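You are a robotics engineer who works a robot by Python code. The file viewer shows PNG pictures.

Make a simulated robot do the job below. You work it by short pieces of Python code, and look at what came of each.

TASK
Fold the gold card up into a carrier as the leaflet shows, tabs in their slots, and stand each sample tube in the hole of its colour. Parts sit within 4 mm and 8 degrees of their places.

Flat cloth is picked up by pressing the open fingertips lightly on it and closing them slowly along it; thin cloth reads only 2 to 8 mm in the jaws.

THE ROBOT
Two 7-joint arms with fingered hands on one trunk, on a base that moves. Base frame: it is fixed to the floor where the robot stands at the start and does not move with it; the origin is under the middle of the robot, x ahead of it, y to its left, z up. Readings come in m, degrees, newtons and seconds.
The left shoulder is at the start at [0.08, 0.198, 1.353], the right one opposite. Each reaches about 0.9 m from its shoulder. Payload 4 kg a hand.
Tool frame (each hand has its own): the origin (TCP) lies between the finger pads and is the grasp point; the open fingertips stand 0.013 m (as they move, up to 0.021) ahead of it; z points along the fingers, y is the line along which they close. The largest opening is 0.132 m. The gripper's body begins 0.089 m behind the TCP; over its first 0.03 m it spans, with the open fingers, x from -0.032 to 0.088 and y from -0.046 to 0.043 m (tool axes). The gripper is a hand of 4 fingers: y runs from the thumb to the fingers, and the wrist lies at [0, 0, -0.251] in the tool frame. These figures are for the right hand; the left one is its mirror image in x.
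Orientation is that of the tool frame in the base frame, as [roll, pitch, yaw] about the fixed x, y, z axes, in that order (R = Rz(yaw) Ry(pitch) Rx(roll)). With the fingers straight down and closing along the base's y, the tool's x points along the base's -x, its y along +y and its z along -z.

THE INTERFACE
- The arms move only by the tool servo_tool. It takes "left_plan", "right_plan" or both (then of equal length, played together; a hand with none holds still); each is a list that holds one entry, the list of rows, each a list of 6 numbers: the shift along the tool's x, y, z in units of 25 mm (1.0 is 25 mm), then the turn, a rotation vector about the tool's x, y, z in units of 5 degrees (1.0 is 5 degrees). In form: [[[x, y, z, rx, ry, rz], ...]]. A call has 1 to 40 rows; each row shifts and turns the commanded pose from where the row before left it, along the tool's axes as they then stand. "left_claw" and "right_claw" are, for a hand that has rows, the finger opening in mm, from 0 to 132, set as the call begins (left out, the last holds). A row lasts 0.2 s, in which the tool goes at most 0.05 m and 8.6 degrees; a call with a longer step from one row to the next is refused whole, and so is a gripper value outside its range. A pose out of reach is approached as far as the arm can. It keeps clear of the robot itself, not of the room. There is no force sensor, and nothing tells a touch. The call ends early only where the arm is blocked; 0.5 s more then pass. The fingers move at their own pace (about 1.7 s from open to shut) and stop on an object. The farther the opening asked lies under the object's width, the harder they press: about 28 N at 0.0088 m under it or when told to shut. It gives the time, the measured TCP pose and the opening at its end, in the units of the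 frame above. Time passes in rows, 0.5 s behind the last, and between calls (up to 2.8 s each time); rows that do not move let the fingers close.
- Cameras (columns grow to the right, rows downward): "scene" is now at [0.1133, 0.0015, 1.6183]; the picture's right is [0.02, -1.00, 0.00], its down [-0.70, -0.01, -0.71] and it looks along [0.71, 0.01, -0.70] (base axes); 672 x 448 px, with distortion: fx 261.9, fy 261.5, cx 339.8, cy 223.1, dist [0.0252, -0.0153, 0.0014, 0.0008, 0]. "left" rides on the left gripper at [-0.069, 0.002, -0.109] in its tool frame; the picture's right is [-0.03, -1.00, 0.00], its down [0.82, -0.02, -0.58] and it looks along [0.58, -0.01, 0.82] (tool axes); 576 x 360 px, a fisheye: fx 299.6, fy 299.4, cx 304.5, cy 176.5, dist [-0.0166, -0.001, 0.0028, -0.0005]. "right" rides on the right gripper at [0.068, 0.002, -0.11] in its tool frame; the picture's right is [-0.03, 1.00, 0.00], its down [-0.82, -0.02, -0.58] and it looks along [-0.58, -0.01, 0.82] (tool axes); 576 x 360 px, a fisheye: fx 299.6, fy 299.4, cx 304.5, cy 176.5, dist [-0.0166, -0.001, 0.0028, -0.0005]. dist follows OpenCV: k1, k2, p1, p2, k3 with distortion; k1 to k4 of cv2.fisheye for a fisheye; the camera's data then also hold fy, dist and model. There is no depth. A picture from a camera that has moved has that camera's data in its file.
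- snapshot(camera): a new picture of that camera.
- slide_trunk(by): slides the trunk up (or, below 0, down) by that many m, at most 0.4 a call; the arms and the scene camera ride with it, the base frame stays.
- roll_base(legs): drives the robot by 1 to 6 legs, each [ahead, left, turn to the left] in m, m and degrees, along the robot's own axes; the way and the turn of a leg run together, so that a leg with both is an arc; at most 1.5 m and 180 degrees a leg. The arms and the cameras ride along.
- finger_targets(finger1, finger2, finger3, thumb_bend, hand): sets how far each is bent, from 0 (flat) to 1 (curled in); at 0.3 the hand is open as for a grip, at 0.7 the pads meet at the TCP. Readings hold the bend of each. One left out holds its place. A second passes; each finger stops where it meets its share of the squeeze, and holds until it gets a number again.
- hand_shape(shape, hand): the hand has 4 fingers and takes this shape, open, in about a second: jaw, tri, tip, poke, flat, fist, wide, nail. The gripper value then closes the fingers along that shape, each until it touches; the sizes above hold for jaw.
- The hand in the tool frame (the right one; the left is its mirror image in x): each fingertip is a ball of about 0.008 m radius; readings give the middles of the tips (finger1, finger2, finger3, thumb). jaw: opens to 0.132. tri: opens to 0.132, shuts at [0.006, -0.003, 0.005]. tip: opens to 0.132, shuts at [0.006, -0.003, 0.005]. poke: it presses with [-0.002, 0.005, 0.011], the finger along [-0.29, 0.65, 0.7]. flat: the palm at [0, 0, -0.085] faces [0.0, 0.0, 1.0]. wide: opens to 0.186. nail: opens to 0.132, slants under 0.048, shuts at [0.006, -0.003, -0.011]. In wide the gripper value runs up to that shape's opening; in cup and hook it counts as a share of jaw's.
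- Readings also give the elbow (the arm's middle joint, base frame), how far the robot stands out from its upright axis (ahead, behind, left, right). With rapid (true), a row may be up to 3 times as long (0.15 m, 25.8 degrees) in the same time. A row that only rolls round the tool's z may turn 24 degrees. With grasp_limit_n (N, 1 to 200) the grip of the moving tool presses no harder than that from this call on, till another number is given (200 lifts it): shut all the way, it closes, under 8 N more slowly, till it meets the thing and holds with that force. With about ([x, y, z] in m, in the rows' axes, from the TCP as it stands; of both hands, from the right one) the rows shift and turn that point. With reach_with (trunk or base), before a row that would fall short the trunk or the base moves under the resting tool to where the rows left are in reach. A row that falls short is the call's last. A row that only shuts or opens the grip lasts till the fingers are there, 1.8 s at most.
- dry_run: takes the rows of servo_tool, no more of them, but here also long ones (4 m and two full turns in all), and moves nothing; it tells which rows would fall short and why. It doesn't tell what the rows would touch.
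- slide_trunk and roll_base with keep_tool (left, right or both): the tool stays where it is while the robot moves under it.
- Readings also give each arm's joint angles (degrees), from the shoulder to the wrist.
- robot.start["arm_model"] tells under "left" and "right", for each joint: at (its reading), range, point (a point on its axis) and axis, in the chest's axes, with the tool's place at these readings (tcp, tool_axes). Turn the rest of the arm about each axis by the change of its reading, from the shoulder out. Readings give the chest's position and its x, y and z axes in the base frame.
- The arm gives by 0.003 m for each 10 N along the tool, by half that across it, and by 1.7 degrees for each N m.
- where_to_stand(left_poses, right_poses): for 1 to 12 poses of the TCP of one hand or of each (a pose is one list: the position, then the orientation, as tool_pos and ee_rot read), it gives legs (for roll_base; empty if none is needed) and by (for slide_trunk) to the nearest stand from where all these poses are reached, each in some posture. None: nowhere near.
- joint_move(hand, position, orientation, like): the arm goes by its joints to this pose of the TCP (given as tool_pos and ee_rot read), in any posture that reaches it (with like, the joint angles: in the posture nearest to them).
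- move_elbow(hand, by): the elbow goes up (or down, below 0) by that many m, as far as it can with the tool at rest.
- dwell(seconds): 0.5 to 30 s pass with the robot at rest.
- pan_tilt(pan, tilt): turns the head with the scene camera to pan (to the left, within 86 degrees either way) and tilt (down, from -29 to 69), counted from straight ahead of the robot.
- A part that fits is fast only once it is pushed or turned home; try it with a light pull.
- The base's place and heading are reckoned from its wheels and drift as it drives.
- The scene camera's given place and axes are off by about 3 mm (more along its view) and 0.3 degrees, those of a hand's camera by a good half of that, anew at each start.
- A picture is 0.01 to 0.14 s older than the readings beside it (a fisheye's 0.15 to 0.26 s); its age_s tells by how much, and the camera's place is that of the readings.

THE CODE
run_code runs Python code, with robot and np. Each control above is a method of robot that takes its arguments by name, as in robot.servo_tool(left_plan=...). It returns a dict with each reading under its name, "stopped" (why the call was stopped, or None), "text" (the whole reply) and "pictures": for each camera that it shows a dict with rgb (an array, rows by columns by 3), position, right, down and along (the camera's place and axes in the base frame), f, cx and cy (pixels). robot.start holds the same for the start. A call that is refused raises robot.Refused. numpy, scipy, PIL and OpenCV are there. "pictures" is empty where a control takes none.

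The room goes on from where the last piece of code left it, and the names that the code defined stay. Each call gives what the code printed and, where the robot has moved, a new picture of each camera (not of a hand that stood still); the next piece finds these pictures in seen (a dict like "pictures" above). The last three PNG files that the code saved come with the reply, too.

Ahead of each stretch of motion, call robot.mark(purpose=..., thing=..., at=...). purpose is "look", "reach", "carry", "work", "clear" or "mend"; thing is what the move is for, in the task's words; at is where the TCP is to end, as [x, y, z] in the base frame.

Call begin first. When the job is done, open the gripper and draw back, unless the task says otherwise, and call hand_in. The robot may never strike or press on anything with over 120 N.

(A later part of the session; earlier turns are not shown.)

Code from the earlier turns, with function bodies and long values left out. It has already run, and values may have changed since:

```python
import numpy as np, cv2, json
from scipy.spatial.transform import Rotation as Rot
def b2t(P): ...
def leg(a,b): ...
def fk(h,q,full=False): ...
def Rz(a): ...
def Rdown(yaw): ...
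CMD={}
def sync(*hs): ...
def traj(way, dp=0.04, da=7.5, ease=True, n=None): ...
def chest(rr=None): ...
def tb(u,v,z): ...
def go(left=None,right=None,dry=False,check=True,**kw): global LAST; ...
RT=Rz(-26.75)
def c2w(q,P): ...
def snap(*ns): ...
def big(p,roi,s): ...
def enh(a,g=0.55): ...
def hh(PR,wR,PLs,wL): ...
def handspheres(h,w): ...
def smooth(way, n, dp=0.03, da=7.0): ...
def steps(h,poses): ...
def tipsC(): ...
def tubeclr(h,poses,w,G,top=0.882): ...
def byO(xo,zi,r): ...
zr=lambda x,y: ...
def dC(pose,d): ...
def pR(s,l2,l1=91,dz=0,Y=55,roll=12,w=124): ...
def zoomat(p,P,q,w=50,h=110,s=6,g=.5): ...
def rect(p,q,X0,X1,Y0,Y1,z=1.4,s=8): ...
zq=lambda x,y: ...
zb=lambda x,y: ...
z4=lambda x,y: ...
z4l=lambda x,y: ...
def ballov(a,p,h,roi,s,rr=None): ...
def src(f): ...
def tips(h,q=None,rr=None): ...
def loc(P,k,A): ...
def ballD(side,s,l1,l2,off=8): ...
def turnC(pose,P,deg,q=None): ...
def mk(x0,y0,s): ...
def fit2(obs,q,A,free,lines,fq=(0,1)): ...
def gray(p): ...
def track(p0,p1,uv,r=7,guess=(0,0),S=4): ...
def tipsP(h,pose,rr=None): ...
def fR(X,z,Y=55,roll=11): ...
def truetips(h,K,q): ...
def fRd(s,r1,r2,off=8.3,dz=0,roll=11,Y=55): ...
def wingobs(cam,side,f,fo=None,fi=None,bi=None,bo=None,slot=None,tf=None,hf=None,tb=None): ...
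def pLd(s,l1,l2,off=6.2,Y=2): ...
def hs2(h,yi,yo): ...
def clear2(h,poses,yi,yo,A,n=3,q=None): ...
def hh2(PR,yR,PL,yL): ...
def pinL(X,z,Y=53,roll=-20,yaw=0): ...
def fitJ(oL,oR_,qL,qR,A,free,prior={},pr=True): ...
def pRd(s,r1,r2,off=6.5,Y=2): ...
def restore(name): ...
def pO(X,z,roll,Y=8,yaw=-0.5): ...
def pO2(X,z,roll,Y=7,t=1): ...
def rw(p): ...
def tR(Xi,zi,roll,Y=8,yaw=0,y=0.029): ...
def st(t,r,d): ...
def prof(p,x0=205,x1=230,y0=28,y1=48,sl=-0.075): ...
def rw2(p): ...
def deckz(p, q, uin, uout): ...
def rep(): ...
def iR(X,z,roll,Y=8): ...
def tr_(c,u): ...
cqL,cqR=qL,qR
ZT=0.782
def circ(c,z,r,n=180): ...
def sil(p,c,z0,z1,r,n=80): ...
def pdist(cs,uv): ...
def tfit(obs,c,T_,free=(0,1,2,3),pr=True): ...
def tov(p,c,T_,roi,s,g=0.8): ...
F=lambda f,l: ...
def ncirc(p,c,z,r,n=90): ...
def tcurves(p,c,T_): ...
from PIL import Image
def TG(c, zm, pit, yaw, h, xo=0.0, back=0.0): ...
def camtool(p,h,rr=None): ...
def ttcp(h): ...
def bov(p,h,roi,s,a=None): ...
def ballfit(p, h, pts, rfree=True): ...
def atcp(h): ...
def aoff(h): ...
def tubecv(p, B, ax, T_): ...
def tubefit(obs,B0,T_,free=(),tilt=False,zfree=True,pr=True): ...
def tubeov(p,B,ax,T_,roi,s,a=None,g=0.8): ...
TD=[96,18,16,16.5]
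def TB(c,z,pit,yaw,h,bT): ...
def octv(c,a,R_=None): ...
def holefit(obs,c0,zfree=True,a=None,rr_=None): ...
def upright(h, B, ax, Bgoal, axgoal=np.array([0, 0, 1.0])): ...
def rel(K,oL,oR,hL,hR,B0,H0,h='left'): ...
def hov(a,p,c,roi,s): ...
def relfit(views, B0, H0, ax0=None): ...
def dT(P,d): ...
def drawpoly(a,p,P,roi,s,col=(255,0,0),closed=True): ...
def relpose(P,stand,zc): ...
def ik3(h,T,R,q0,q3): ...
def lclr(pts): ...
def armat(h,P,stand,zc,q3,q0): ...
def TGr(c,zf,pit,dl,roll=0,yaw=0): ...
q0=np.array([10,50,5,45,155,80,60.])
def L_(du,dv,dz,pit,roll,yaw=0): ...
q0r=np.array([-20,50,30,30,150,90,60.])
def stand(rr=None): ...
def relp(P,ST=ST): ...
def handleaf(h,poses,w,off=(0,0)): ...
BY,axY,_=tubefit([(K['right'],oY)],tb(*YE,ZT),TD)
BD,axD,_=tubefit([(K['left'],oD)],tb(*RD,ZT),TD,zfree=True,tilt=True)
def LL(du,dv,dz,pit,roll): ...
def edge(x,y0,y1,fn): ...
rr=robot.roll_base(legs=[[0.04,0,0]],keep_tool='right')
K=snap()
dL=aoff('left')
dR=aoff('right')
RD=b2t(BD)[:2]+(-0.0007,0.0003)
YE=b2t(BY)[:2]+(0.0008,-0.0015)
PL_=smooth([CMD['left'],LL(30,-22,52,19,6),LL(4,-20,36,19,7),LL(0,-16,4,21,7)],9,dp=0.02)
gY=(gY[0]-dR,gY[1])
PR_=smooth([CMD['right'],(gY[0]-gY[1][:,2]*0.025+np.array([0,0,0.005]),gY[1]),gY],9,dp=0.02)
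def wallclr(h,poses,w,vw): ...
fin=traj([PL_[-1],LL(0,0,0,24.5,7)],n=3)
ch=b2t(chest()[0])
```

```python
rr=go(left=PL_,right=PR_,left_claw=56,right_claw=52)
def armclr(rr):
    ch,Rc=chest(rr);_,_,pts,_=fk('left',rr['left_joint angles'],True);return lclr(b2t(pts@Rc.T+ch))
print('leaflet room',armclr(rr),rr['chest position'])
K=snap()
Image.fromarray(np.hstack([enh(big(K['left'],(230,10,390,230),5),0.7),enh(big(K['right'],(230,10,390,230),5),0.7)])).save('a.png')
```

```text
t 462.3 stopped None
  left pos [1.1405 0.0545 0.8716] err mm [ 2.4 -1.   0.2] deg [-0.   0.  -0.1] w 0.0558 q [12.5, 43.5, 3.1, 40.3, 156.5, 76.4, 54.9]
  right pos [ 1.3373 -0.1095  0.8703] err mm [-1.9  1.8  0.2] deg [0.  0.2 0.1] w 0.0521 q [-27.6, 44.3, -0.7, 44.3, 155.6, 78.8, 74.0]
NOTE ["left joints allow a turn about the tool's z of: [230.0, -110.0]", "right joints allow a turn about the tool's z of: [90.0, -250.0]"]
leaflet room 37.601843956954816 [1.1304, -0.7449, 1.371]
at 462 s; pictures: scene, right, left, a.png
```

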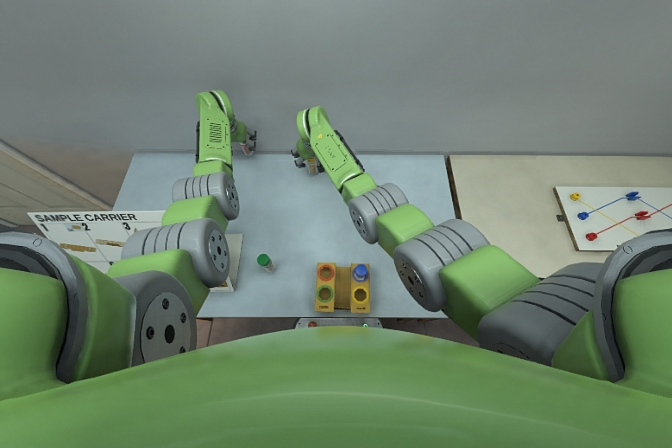

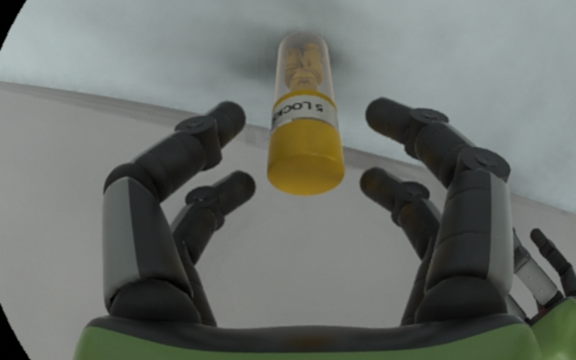

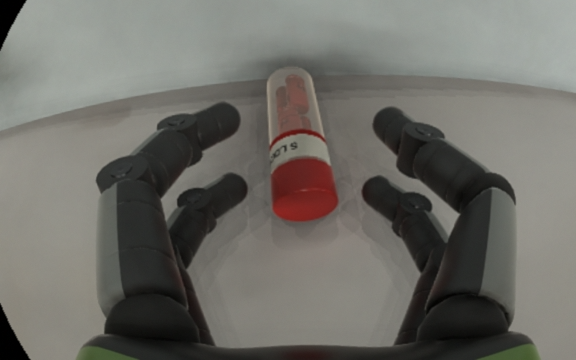

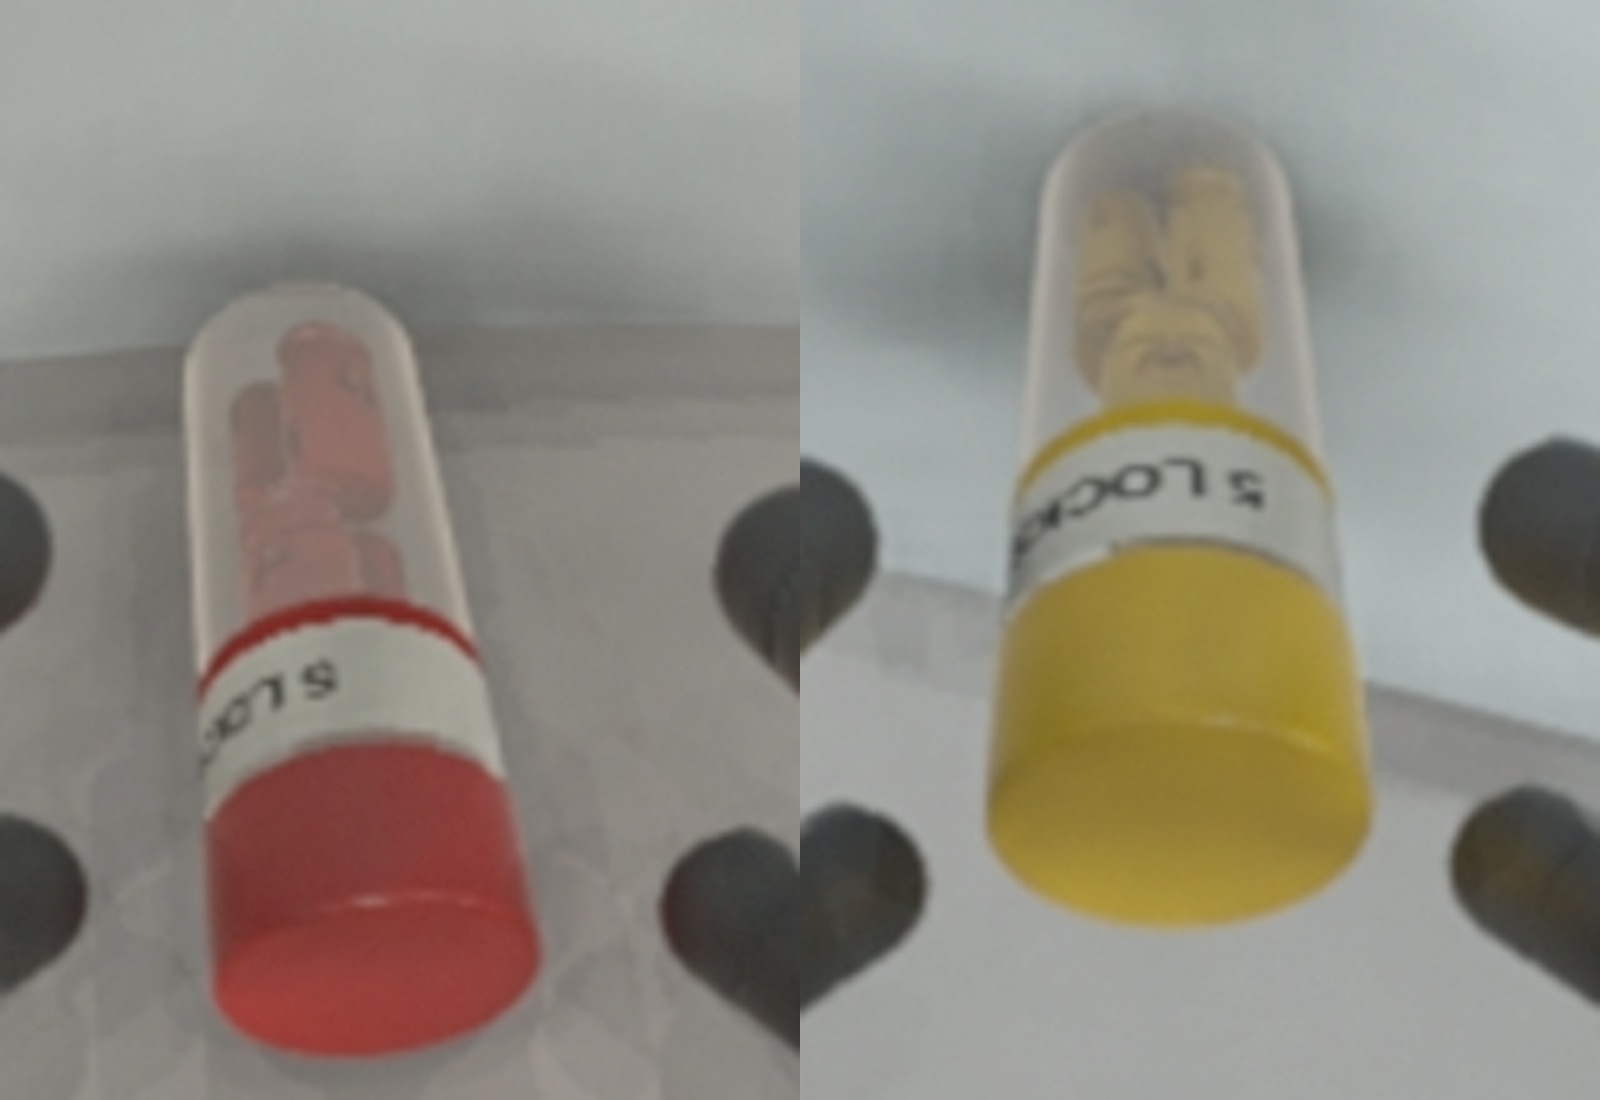

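```python
f=mk(230,10,5)
oD=dict(bot=F(f,[(200,333),(245,295),(305,281),(360,290),(400,322)]),body=F(f,[(184,400),(188,530),(195,660),(420,370),(447,500),(472,620)]),
 capb=F(f,[(230,795),(300,755),(380,743),(450,752),(495,777)]),cap=F(f,[(205,860),(210,950),(515,820),(535,910)]),
 top=F(f,[(213,995),(250,1040),(340,1057),(440,1043),(510,1008),(543,955),(380,901),(300,918),(460,903)]))
BD,axD,_=tubefit([(K['left'],oD)],BD,TD,tilt=True);BD,axD,_=tubefit([(K['left'],oD)],BD,TD)
f=mk(230-160,10,5)
oY=dict(bot=F(f,[(1060,155),(1110,118),(1165,108),(1220,118),(1270,158)]),body=F(f,[(1040,210),(1028,330),(1016,460),(1295,210),(1312,340),(1328,470)]),
 capb=F(f,[(1040,592),(1100,558),(1175,546),(1250,556),(1310,590)]),cap=F(f,[(997,660),(988,770),(1353,660),(1368,760)]),
 top=F(f,[(986,820),(1015,880),(1090,918),(1180,928),(1270,910),(1345,868),(1374,810),(1180,722),(1090,735),(1270,730)]))
BY,axY,_=tubefit([(K['right'],oY)],BY,TD,tilt=True);BY,axY,_=tubefit([(K['right'],oY)],BY,TD)
Ta,Ra=atcp('left');print('far pair - red foot',(RT.T@(Ta+Ra@np.array([0.018,0,0.005])-BD)*1000).round(1))
Ta,Ra=atcp('right');eY=RT.T@(Ta+Ra@np.array([0,0,0.005])-BY)*1000;print('ball mid - yellow foot',eY.round(1))
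Image.fromarray(np.hstack([tubeov(K['left'],BD,axD,TD,(230,10,390,230),5),tubeov(K['right'],BY,axY,TD,(230,10,390,230),5)])).save('a.png')
```

```text
bottom [0.4569 0.5998 0.7828] axis [ 0.006 -0.007  1.   ] [96.  18.  16.  16.5] rms 0.30
bottom [0.4573 0.5997 0.7825] axis [0. 0. 1.] [96.  18.  16.  16.5] rms 0.41
bottom [0.7119 0.5128 0.78  ] axis [-0.005  0.01   1.   ] [96.  18.  16.  16.5] rms 0.53
bottom [0.7117 0.5129 0.7806] axis [0. 0. 1.] [96.  18.  16.  16.5] rms 0.66
far pair - red foot [  1.  -10.8  92.2]
ball mid - yellow foot [-0.1 -0.9 83.7]
at 462 s; pictures: a.png
```

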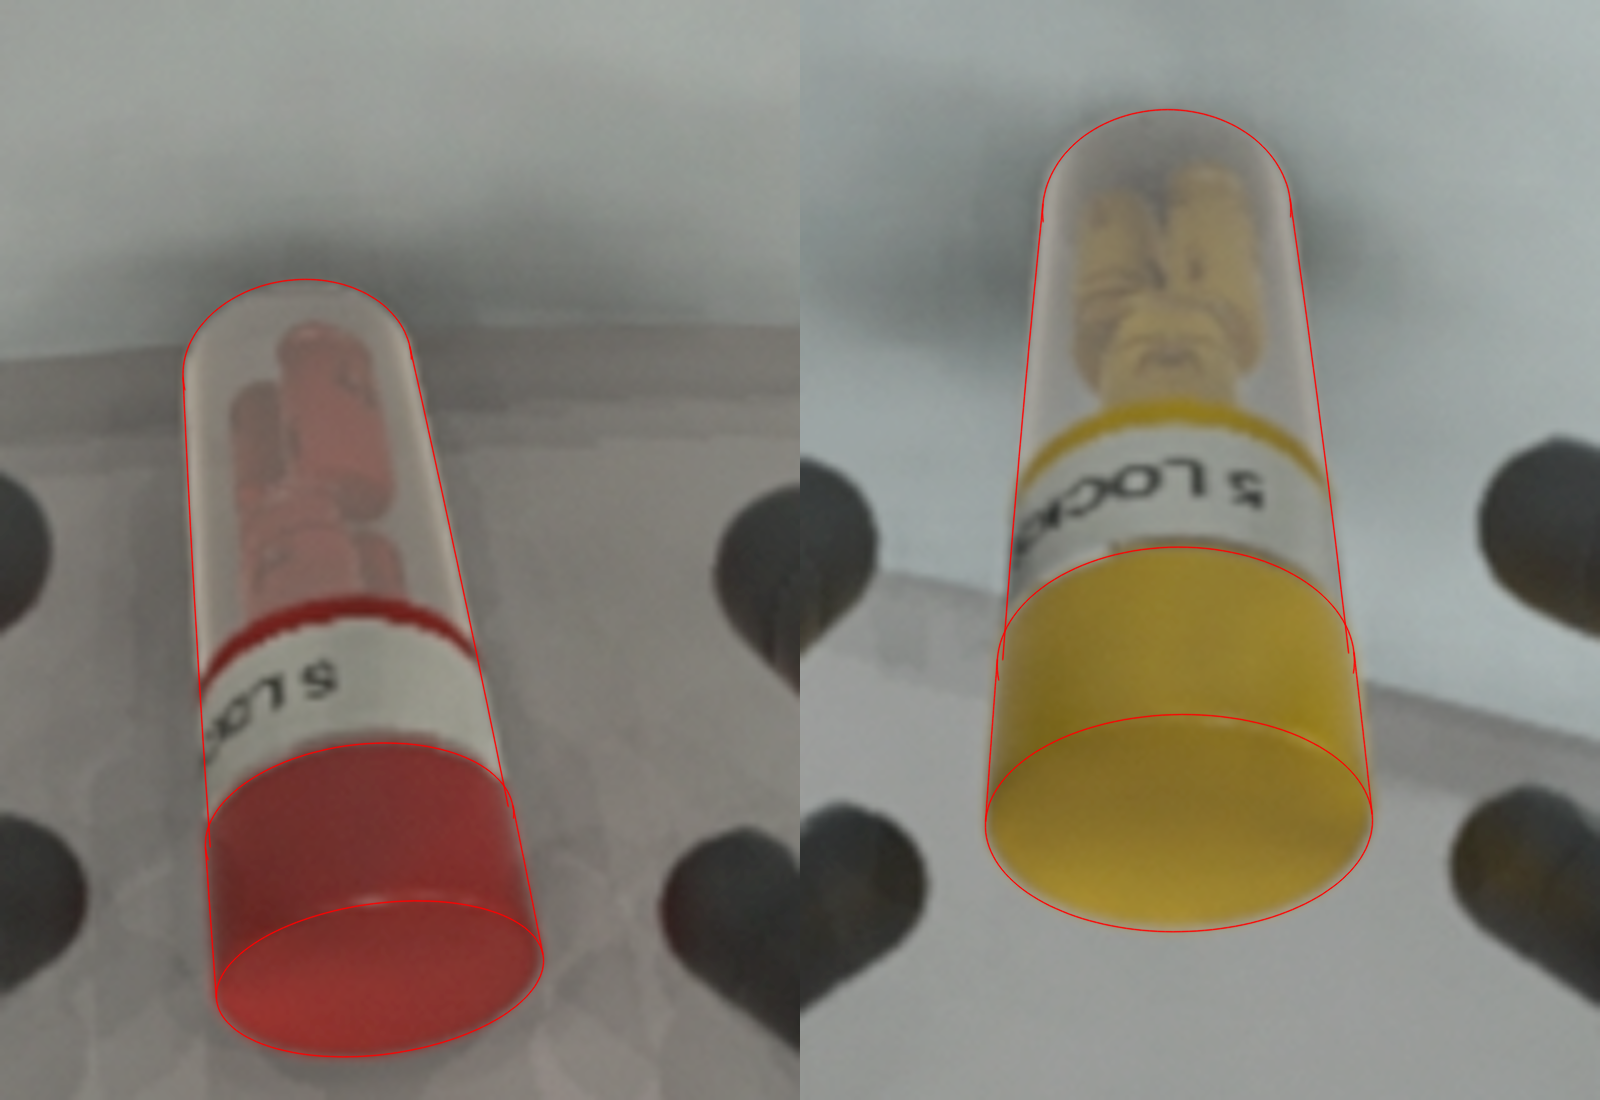

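```python
dL=aoff('left');RD=b2t(BD)[:2]
gD=LL(0,0,86.5-89+(BD[2]-ZT)*1000,24.5,7)
PL_=traj([CMD['left'],gD],n=5);PR_=[dT(CMD['right'],(0.1,0.9,-0.7))]*5
steps('left',PL_)
rr=go(left=PL_,right=PR_,left_claw=46,right_claw=0,grasp_limit_n=12)
print('leaflet room',armclr(rr),rr['chest position']);print(rr['left_fingertips']);print(rr['right_fingertips'])
K=snap()
Image.fromarray(np.hstack([tubeov(K['left'],BD,axD,TD,(230,10,390,230),5,g=0.7),enh(big(K['right'],(230,10,390,230),5),0.7)])).save('a.png')
Ta,Ra=atcp('left');print('far pair - red foot',(RT.T@(Ta+Ra@np.array([0.018,0,0.005])-BD)*1000).round(1))
```

```text
left mm [2, 4, 4, 4, 2] deg [0.4, 0.9, 0.9, 0.9, 0.4]
t 463.8 stopped None
  left pos [1.1467 0.071  0.8649] err mm [2.4 0.7 0.4] deg [-0.3 -0.   0.1] w 0.0465 q [12.7, 47.5, -0.7, 36.0, 160.8, 67.4, 57.2]
  right pos [ 1.3375 -0.1093  0.8686] err mm [-2.2  1.2 -0.8] deg [0.  0.2 0.1] w 0.0096 q [-27.5, 44.7, -0.9, 43.8, 155.7, 78.4, 74.2]
NOTE ["left joints allow a turn about the tool's z of: [230.0, -110.0]", "right joints allow a turn about the tool's z of: [90.0, -250.0]"]
leaflet room 41.30612323809463 [1.1305, -0.7449, 1.371]
[[-0.0174, 0.0298, 0.0049], [0.0182, 0.0303, 0.0049], [0.0178, -0.0315, 0.005], [-0.0184, -0.0311, 0.0052]]
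[[0.0184, 0.0155, 0.0061], [-0.0179, 0.0151, 0.0054], [-0.0179, -0.0158, 0.0053], [0.0191, -0.0142, 0.0065]]
far pair - red foot [-0.8  5.4 86.6]
at 464 s; pictures: scene, right, left, a.png
```

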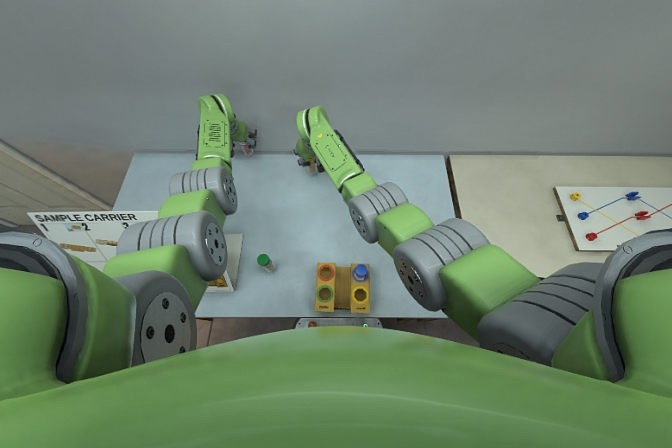

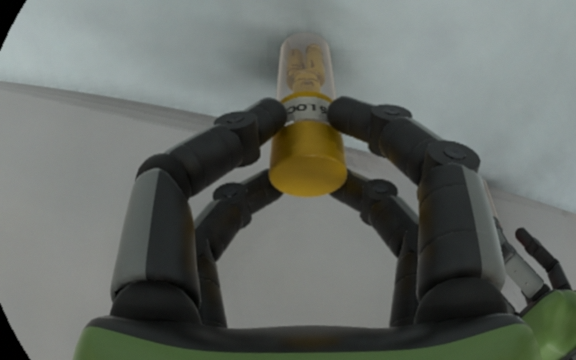

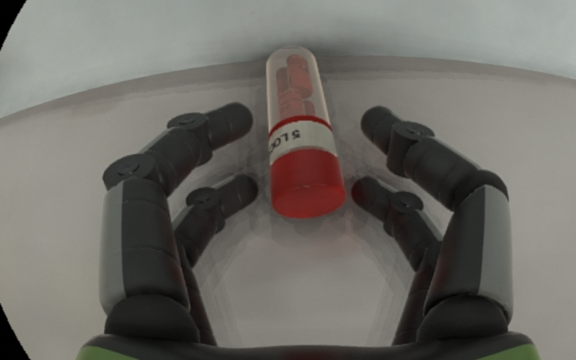

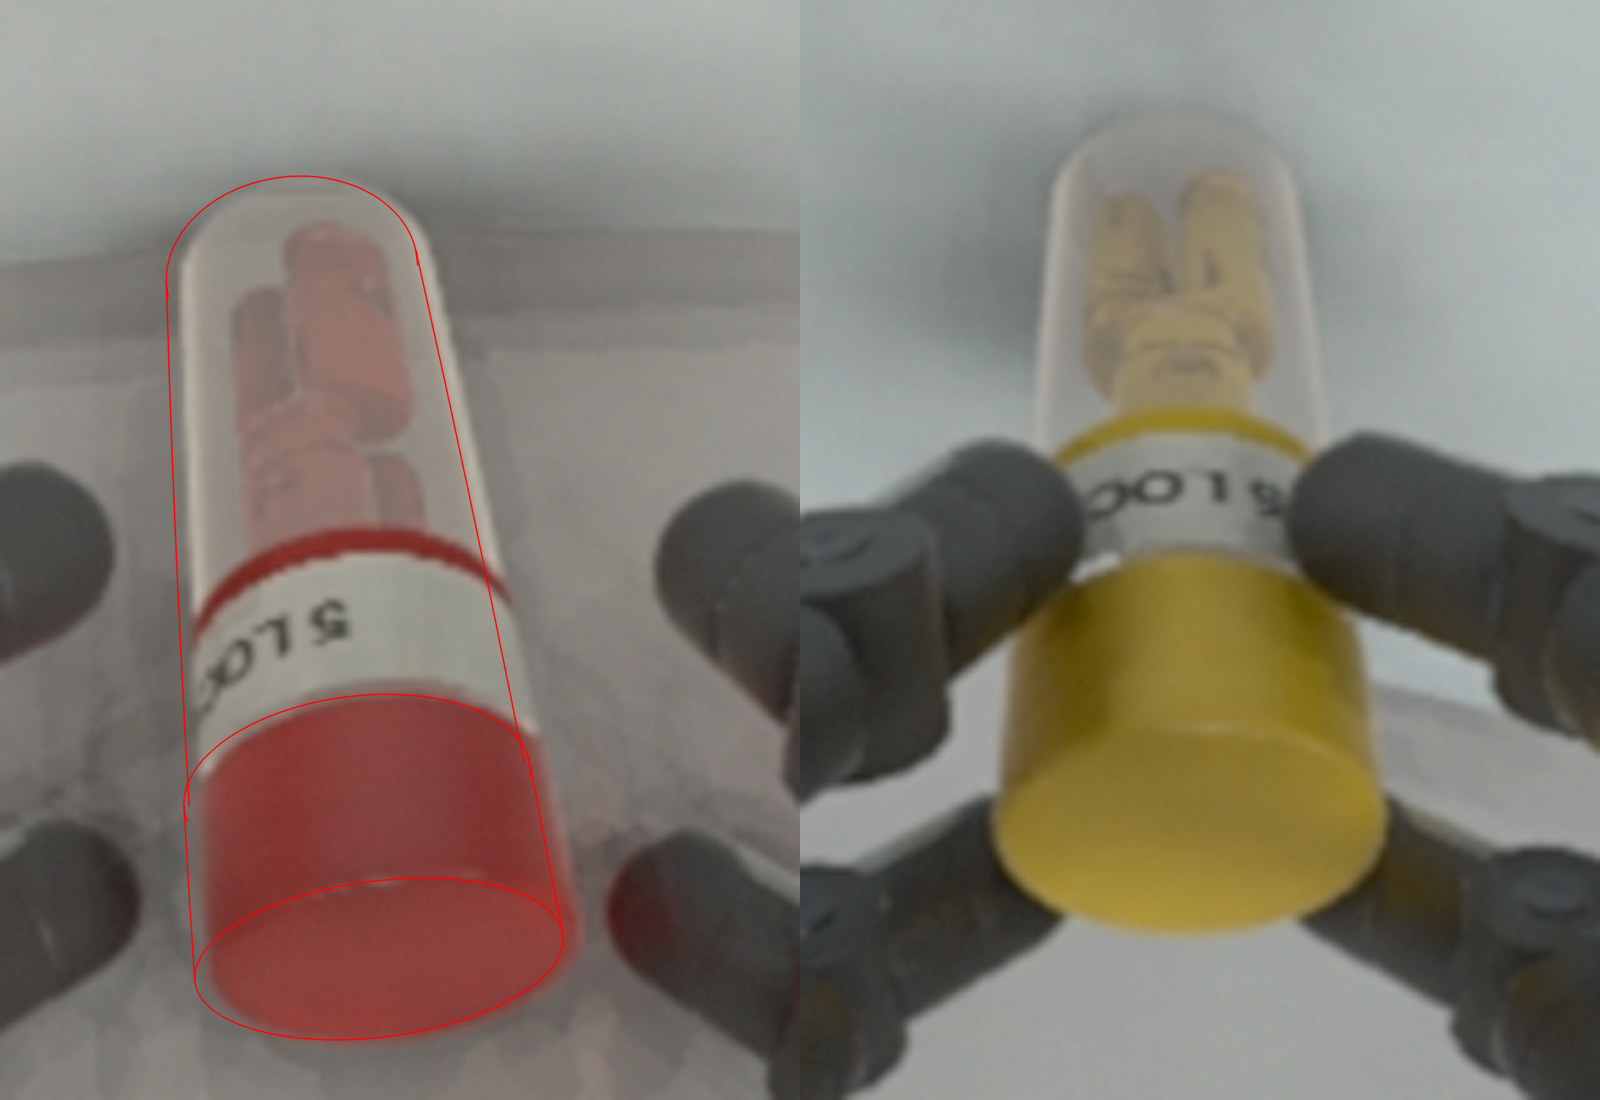

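```python
rr=go(left=[dT(CMD['left'],(-0.5,0,0))]*5,left_claw=0,grasp_limit_n=12)
print(rr['left_fingertips'],rr['left_bend']);print(rr['right_fingertips'])
K=snap()
Image.fromarray(np.hstack([enh(big(K['left'],(230,10,390,230),5),0.7),enh(big(K['right'],(230,10,390,230),5),0.7)])).save('a.png')
```

```text
t 470.1 stopped None
  left pos [1.1462 0.0714 0.8646] err mm [2.4 0.9 0.1] deg [-0.2 -0.1 -0.1] w 0.0078 q [12.8, 47.6, -0.8, 35.8, 160.9, 67.2, 57.2]
  right pos [ 1.3375 -0.1093  0.8683] err mm [-2.2  1.2 -1.1] deg [0.  0.2 0.1] w 0.0093 q [-27.5, 44.7, -0.9, 43.8, 155.7, 78.4, 74.2]
NOTE ["left joints allow a turn about the tool's z of: [230.0, -110.0]"]
[[-0.0184, 0.0069, 0.0035], [0.0174, 0.0166, 0.0037], [0.0179, -0.0219, 0.0045], [-0.0178, -0.0042, 0.0042]] [0.71, 0.65, 0.62, 0.7]
[[0.0183, 0.0124, 0.0047], [-0.0178, 0.0114, 0.0046], [-0.018, -0.0114, 0.0037], [0.0184, -0.0116, 0.0059]]
at 471 s; pictures: scene, left, a.png
```

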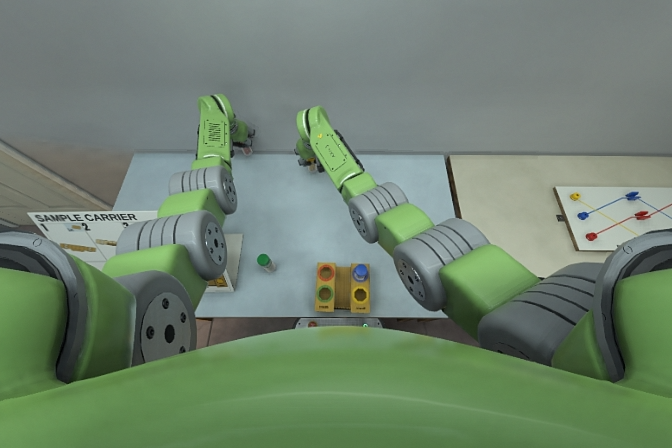

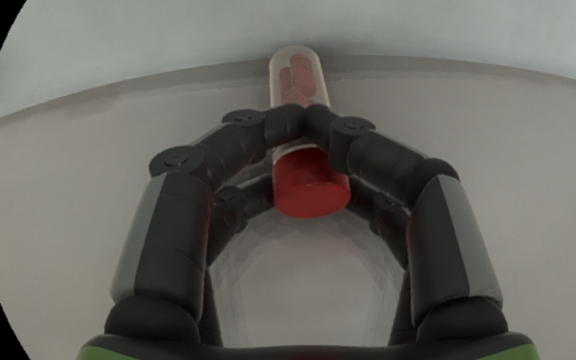

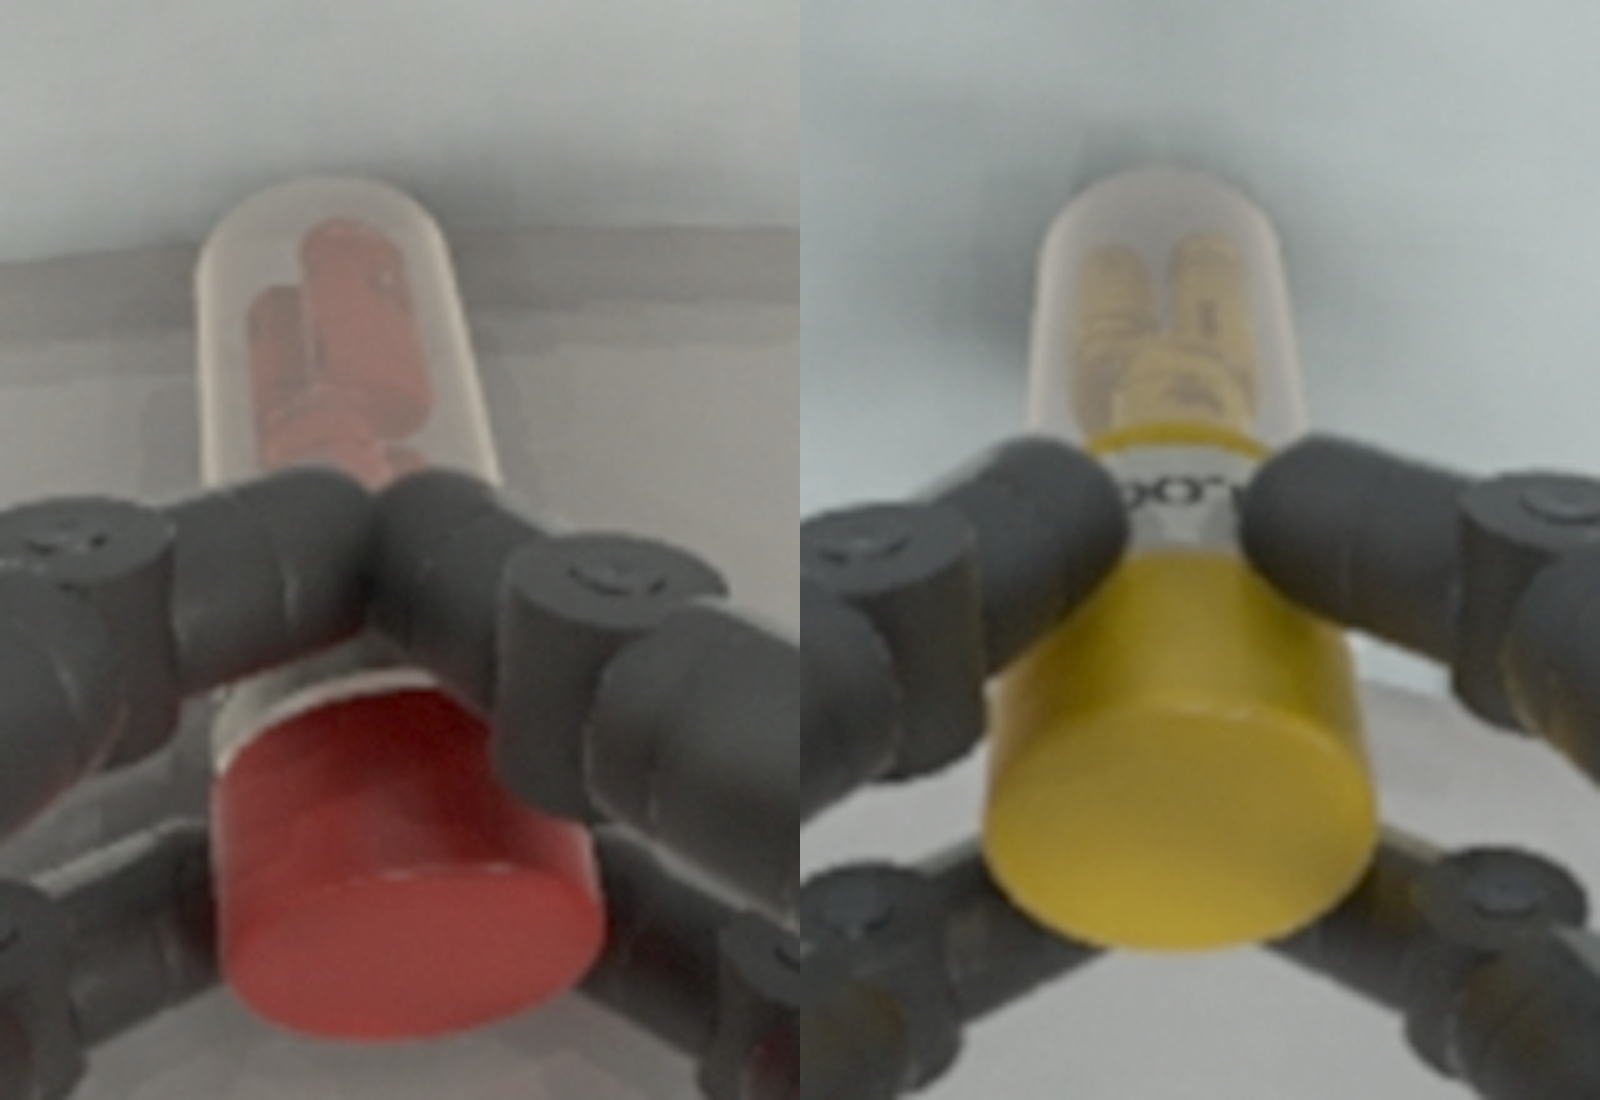

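```python
dL=aoff('left')
S=CMD['left']
way=[S,dT(S,(0,-1.5,3.5)),LL(6,-14,4,23.5,7),LL(28,-32,6,22,7)]
PL_=smooth(way,7,dp=0.01);PR_=traj([CMD['right'],dT(CMD['right'],(4,-8,30))],n=7)
steps('left',PL_)
ch=b2t(chest()[0]);print([(round(q[3]),round(q[4]),round(lclr(pts)),bool(e<1e-3)) for q,e,pts in [armat('left',P,ch[:2],ch[2],0,q0) for P in PL_]])
HRd=b2t(c2w(cqL,(-51,30.5,47))[0])[:2]
robot.mark(purpose='carry',thing='red and yellow sample tubes to their holes',at=[float(x) for x in tb(HRd[0],HRd[1]-0.015,0.866)])
rr=go(left=PL_,right=PR_)
print('leaflet room',armclr(rr));print(rr['left_fingertips'],rr['left_bend']);print(rr['right_fingertips'])
K=snap()
Image.fromarray(np.hstack([enh(big(K['left'],(230,10,390,230),5),0.7),enh(big(K['right'],(230,10,390,230),5),0.7)])).save('a.png')
```

```text
left mm [4, 7, 9, 8, 8, 8, 4] deg [0.0, 0.5, 0.5, 0.4, 0.4, 0.4, 0.2]
[(39, 160, 37, True), (43, 159, 31, True), (47, 157, 26, True), (50, 156, 23, True), (53, 155, 22, True), (55, 154, 22, True), (56, 154, 23, True)]
t 474.9 stopped None
  left pos [1.157  0.0271 0.8735] err mm [ 1.9 -1.   0. ] deg [ 0.1 -0.2 -0.2] w 0.0075 q [10.3, 33.8, 8.1, 50.5, 154.3, 81.7, 54.7]
  right pos [ 1.339  -0.1201  0.8987] err mm [-0.7 -0.6 -0.7] deg [0.  0.3 0.2] w 0.009 q [-27.5, 38.7, 4.6, 52.3, 152.0, 88.6, 70.1]
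NOTE ["left joints allow a turn about the tool's z of: [230.0, -110.0]", "right joints allow a turn about the tool's z of: [100.0, -240.0]"]
leaflet room 25.021608523817115
[[-0.0184, 0.0069, 0.0035], [0.0174, 0.0166, 0.0037], [0.0179, -0.0219, 0.0045], [-0.0178, -0.0042, 0.0042]] [0.71, 0.65, 0.62, 0.7]
[[0.0183, 0.0124, 0.0047], [-0.0178, 0.0114, 0.0046], [-0.018, -0.0114, 0.0037], [0.0184, -0.0116, 0.0059]]
at 475 s; pictures: scene, right, left, a.png
```

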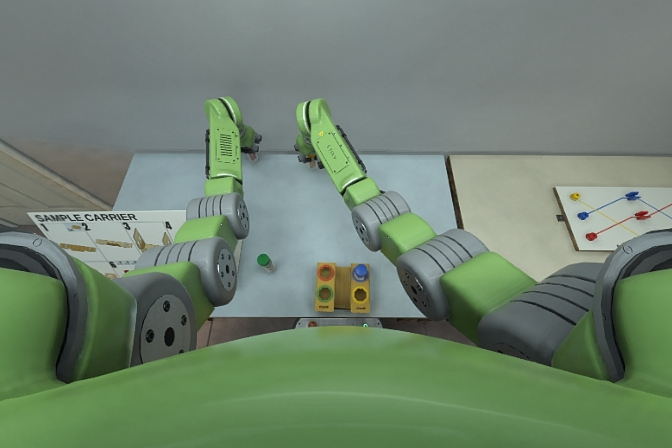

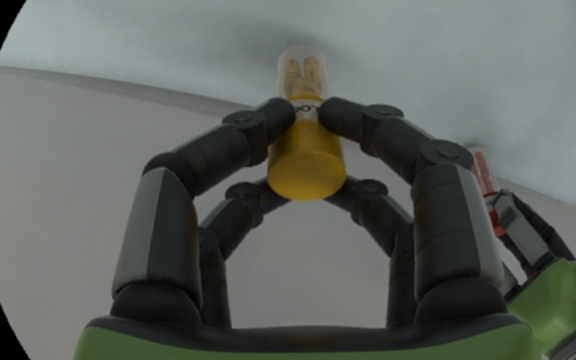

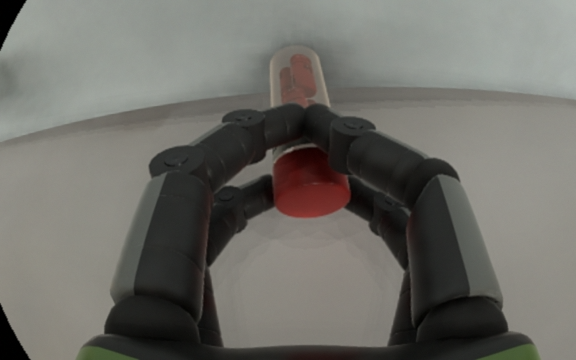

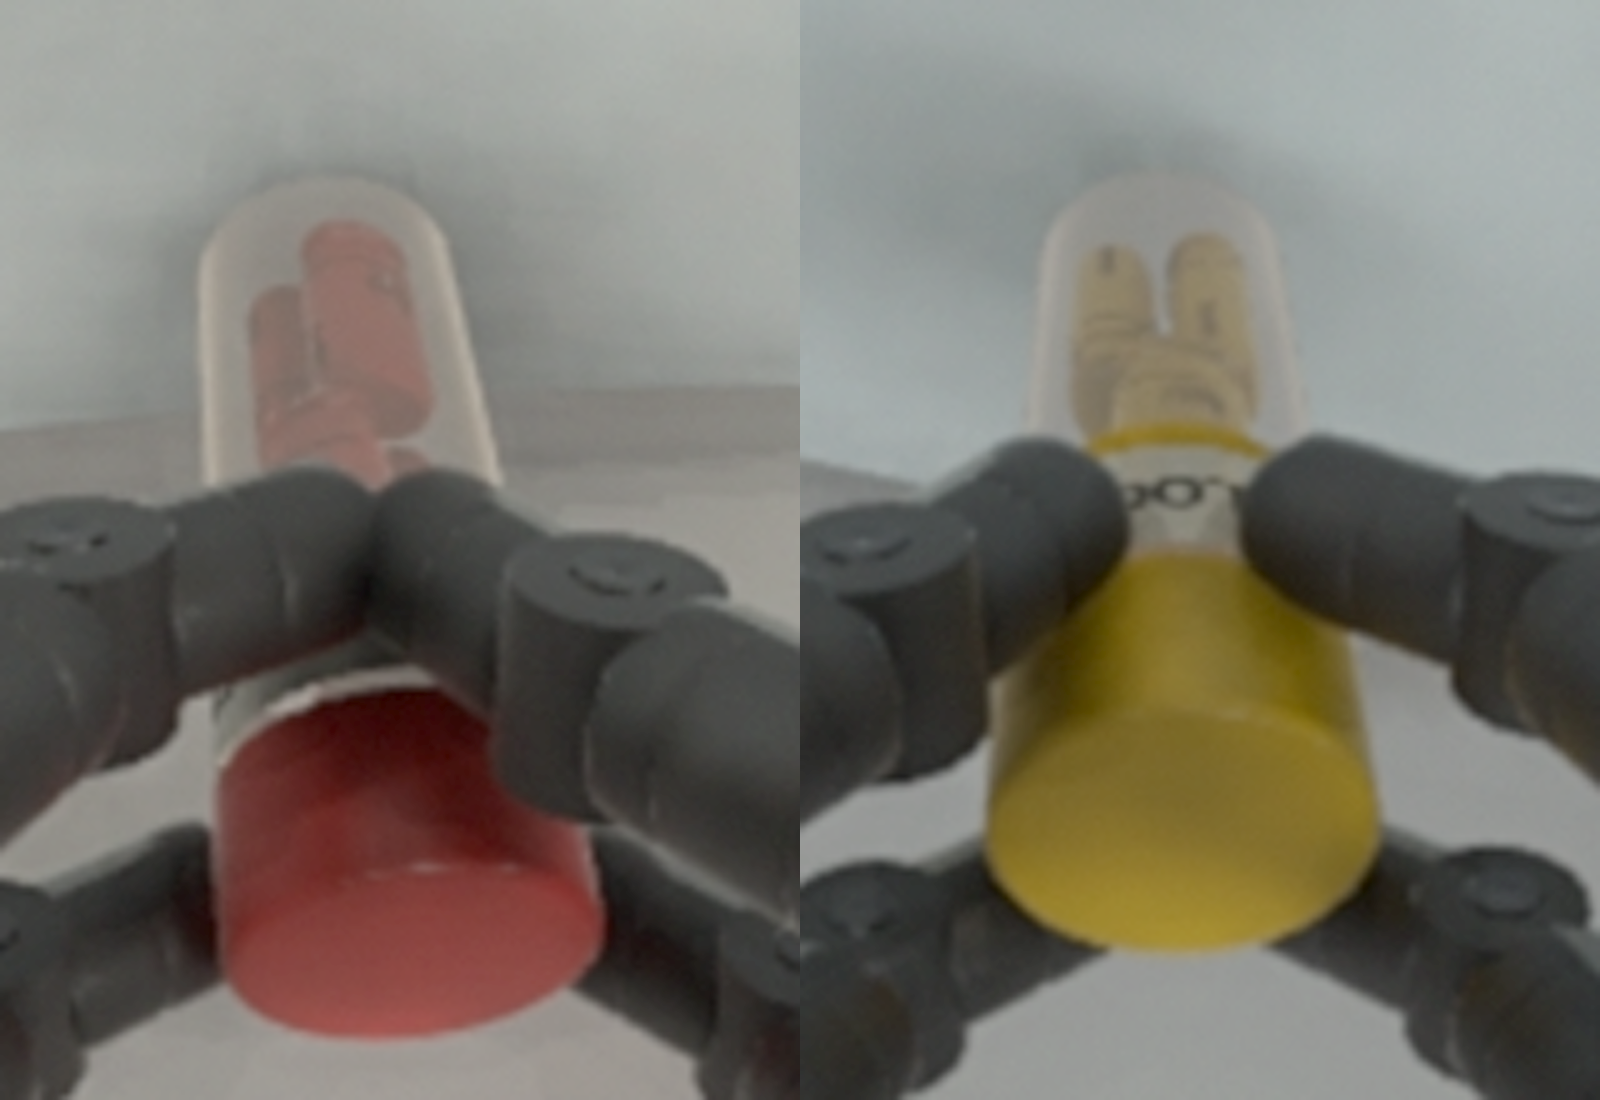

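```python
f=mk(230,10,5)
oD=dict(bot=F(f,[(215,232),(262,192),(325,176),(385,186),(428,220)]),body=F(f,[(196,300),(199,390),(203,470),(455,280),(477,370),(498,465)]),
 capb=F(f,[(245,745),(320,702),(400,688),(445,690)]),cap=F(f,[(215,820),(218,920),(597,870)]),
 top=F(f,[(222,965),(265,1018),(370,1040),(480,1025),(565,985),(604,920),(420,866),(330,882),(520,872)]))
BD,axD,_=tubefit([(K['left'],oD)],atcp('left')[0]+RT@np.array([0,0.01,-0.08]),TD,tilt=True)
f=mk(230-160,10,5)
oY=dict(bot=F(f,[(1060,212),(1105,180),(1160,170),(1215,180),(1258,212)]),body=F(f,[(1037,280),(1029,360),(1023,425),(1288,270),(1298,350),(1307,420)]),
 capb=F(f,[(1135,556),(1180,552),(1225,556)]),cap=F(f,[(995,720),(987,800),(1358,680),(1375,780)]),
 top=F(f,[(985,835),(1015,895),(1090,938),(1182,952),(1275,935),(1350,890),(1380,825),(1180,708),(1090,725),(1270,718)]))
BY,axY,_=tubefit([(K['right'],oY)],atcp('right')[0]+RT@np.array([0,0.01,-0.08]),TD,tilt=True)
INH={}
def inhand(h,B,ax):
    Ta,Ra=atcp(h);INH[h]=(Ra.T@(B-Ta),Ra.T@ax);print(h,'foot in tool',(INH[h][0]*1000).round(1),'axis',np.degrees(np.arcsin(INH[h][1][:2])).round(1))
inhand('left',BD,axD);inhand('right',BY,axY)
def TU(h,c,z,yaw,off=None):
    # CMD pose with the held tube upright, foot at (c, z mm over the table), hand facing yaw
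    b,a=INH[h];R0=RT@Rz(yaw)@Rdown(-90 if h=='left' else 90);w=R0@a;v=np.cross(w,[0,0,1.]);s=np.linalg.norm(v)
    R=Rot.from_rotvec(v/s*np.arcsin(s)).as_matrix()@R0
    return (tb(c[0],c[1],ZT+z/1000)-R@b-(AO[h] if off is None else off),R)
AO={h:aoff(h) for h in('left','right')}
c0=b2t(BD)[:2]
PL_=smooth([CMD['left'],TU('left',c0+(0.05,-0.004),32,-2),TU('left',(0.70,0.55),62,-12)],10,dp=0.03)
PR_=smooth([CMD['right'],TU('right',(0.77,0.50),52,18),TU('right',(0.95,0.47),62,12)],10,dp=0.03)
steps('left',PL_);steps('right',PR_);hh(PR_,30,PL_,40)
print([(round(q[3]),round(q[4]),round(lclr(pts)),bool(e<1e-3)) for q,e,pts in [armat('left',P,ch[:2],ch[2],8,q0) for P in PL_]])
wallclr('left',PL_,40,0.616)
go(left=PL_,right=PR_,dry=True)
```

```text
bottom [0.4818 0.5646 0.7928] axis [0.011 0.007 1.   ] [96.  18.  16.  16.5] rms 0.59
bottom [0.713  0.5135 0.8132] axis [ 0.023 -0.098  0.995] [96.  18.  16.  16.5] rms 0.38
left foot in tool [-21.7   7.1  80.3] axis [22.5 -6.2]
right foot in tool [20.3 -2.  84.6] axis [-15.3   1.2]
left mm [13, 25, 24, 24, 25, 25, 25, 25, 25, 13] deg [0.3, 0.6, 0.8, 1.5, 1.5, 1.5, 1.5, 1.5, 1.5, 0.7]
right mm [14, 27, 26, 26, 26, 27, 27, 27, 28, 14] deg [1.6, 3.2, 2.4, 0.9, 0.9, 0.9, 0.9, 0.9, 0.9, 0.4]
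0:wrist/wrist 121 | 1:wrist/wrist 121 | 2:wrist/wrist 122 | 3:wrist/wrist 125 | 4:wrist/wrist 129 | 5:wrist/wrist 132 | 6:wrist/wrist 136 | 7:wrist/wrist 139 | 8:wrist/wrist 143 | 9:wrist/wrist 145
[(53, 153, 29, True), (58, 151, 37, True), (61, 150, 47, True), (64, 149, 58, True), (65, 148, 68, True), (67, 147, 75, True), (68, 146, 84, True), (68, 145, 93, True), (68, 144, 102, True), (68, 144, 107, True)]
['f3.0 37', 'f3.0 39', 'f3.0 41', 'f3.0 42', 'f3.0 43', 'f3.0 44', 'f3.0 45', 'f3.0 46', 'f3.0 46', 'f3.0 47']
every row is in reach
left fingertips at the last pose, as now bent (base frame): [[1.336, -0.097, 0.913], [1.366, -0.078, 0.925], [1.336, -0.055, 0.93], [1.328, -0.091, 0.914]]
right fingertips at the last pose, as now bent (base frame): [[1.516, -0.267, 0.921], [1.527, -0.234, 0.93], [1.549, -0.24, 0.93], [1.539, -0.274, 0.92]]
at 479 s; pictures: scene
```

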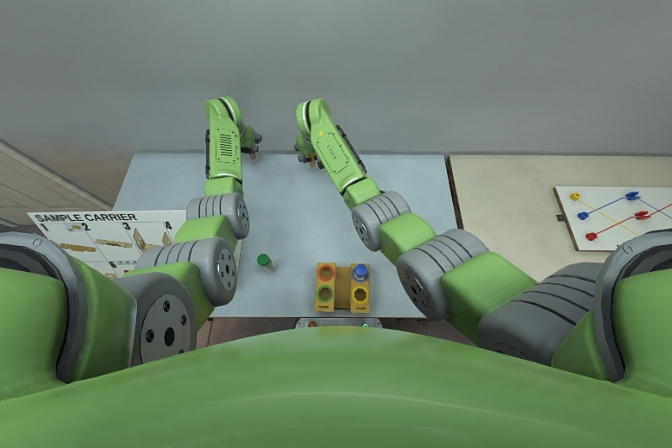

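```python
rr=go(left=PL_,right=PR_)
print('leaflet room',armclr(rr),b2t(np.array(rr['left_elbow'])),b2t(np.array(rr['right_elbow'])));print(rr['left_fingertips']);print(rr['right_fingertips'])
assert armclr(rr)>60
S0=stand();lg=leg(S0,(0.825,-0.40,S0[2]));print(lg)
rr=robot.roll_base(legs=[lg]);LAST=rr;sync();print(rr['stopped'],stand(),b2t(CMD['left'][0]),b2t(CMD['right'][0]),rr['time_s'],rr['chest position'])
print(rr['left_fingertips']);print(rr['right_fingertips'])
K=snap()
Image.fromarray(big(K['scene'],(190,110,450,260),5)).save('s.png')
Image.fromarray(np.hstack([enh(big(K['left'],(230,10,390,230),5),0.7),enh(big(K['right'],(230,10,390,230),5),0.7)])).save('a.png')
```

```text
t 484.6 stopped None
  left pos [ 1.3431 -0.0806  0.9248] err mm [2.7 1.9 0.2] deg [0.1 0.1 0.2] w 0.0075 q [-10.7, 26.2, 17.0, 61.4, 144.2, 98.1, 58.2]
  right pos [ 1.5326 -0.2544  0.929 ] err mm [-0.7  1.9 -1.9] deg [ 0.1  0.  -0.1] w 0.009 q [-4.7, 17.2, 20.5, 74.3, 142.5, 119.3, 43.4]
NOTE ["left joints allow a turn about the tool's z of: [230.0, -110.0]", "right joints allow a turn about the tool's z of: [130.0, -220.0]"]
leaflet room 108.79940416410894 [0.6552 0.1409 1.1152] [0.9941 0.1089 1.0913]
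[[-0.0184, 0.0069, 0.0035], [0.0174, 0.0166, 0.0037], [0.0179, -0.0219, 0.0045], [-0.0178, -0.0042, 0.0042]]
[[0.0183, 0.0124, 0.0047], [-0.0178, 0.0114, 0.0046], [-0.0175, -0.0109, 0.004], [0.0181, -0.0109, 0.0052]]
[-0.2472141998953671, -0.011102235603390388, 0.0]
None [ 0.828  -0.4038 90.15  ] [0.7173 0.2912 0.9241] [0.9657 0.2219 0.9292] 487.2 [1.0301, -0.9754, 1.3635]
[[-0.0184, 0.0069, 0.0035], [0.0174, 0.0166, 0.0037], [0.0179, -0.0219, 0.0045], [-0.0178, -0.0042, 0.0042]]
[[0.0183, 0.0124, 0.0047], [-0.0178, 0.0114, 0.0046], [-0.0175, -0.0109, 0.004], [0.0181, -0.0109, 0.0052]]
at 488 s; pictures: scene, right, left, s.png, a.png
```

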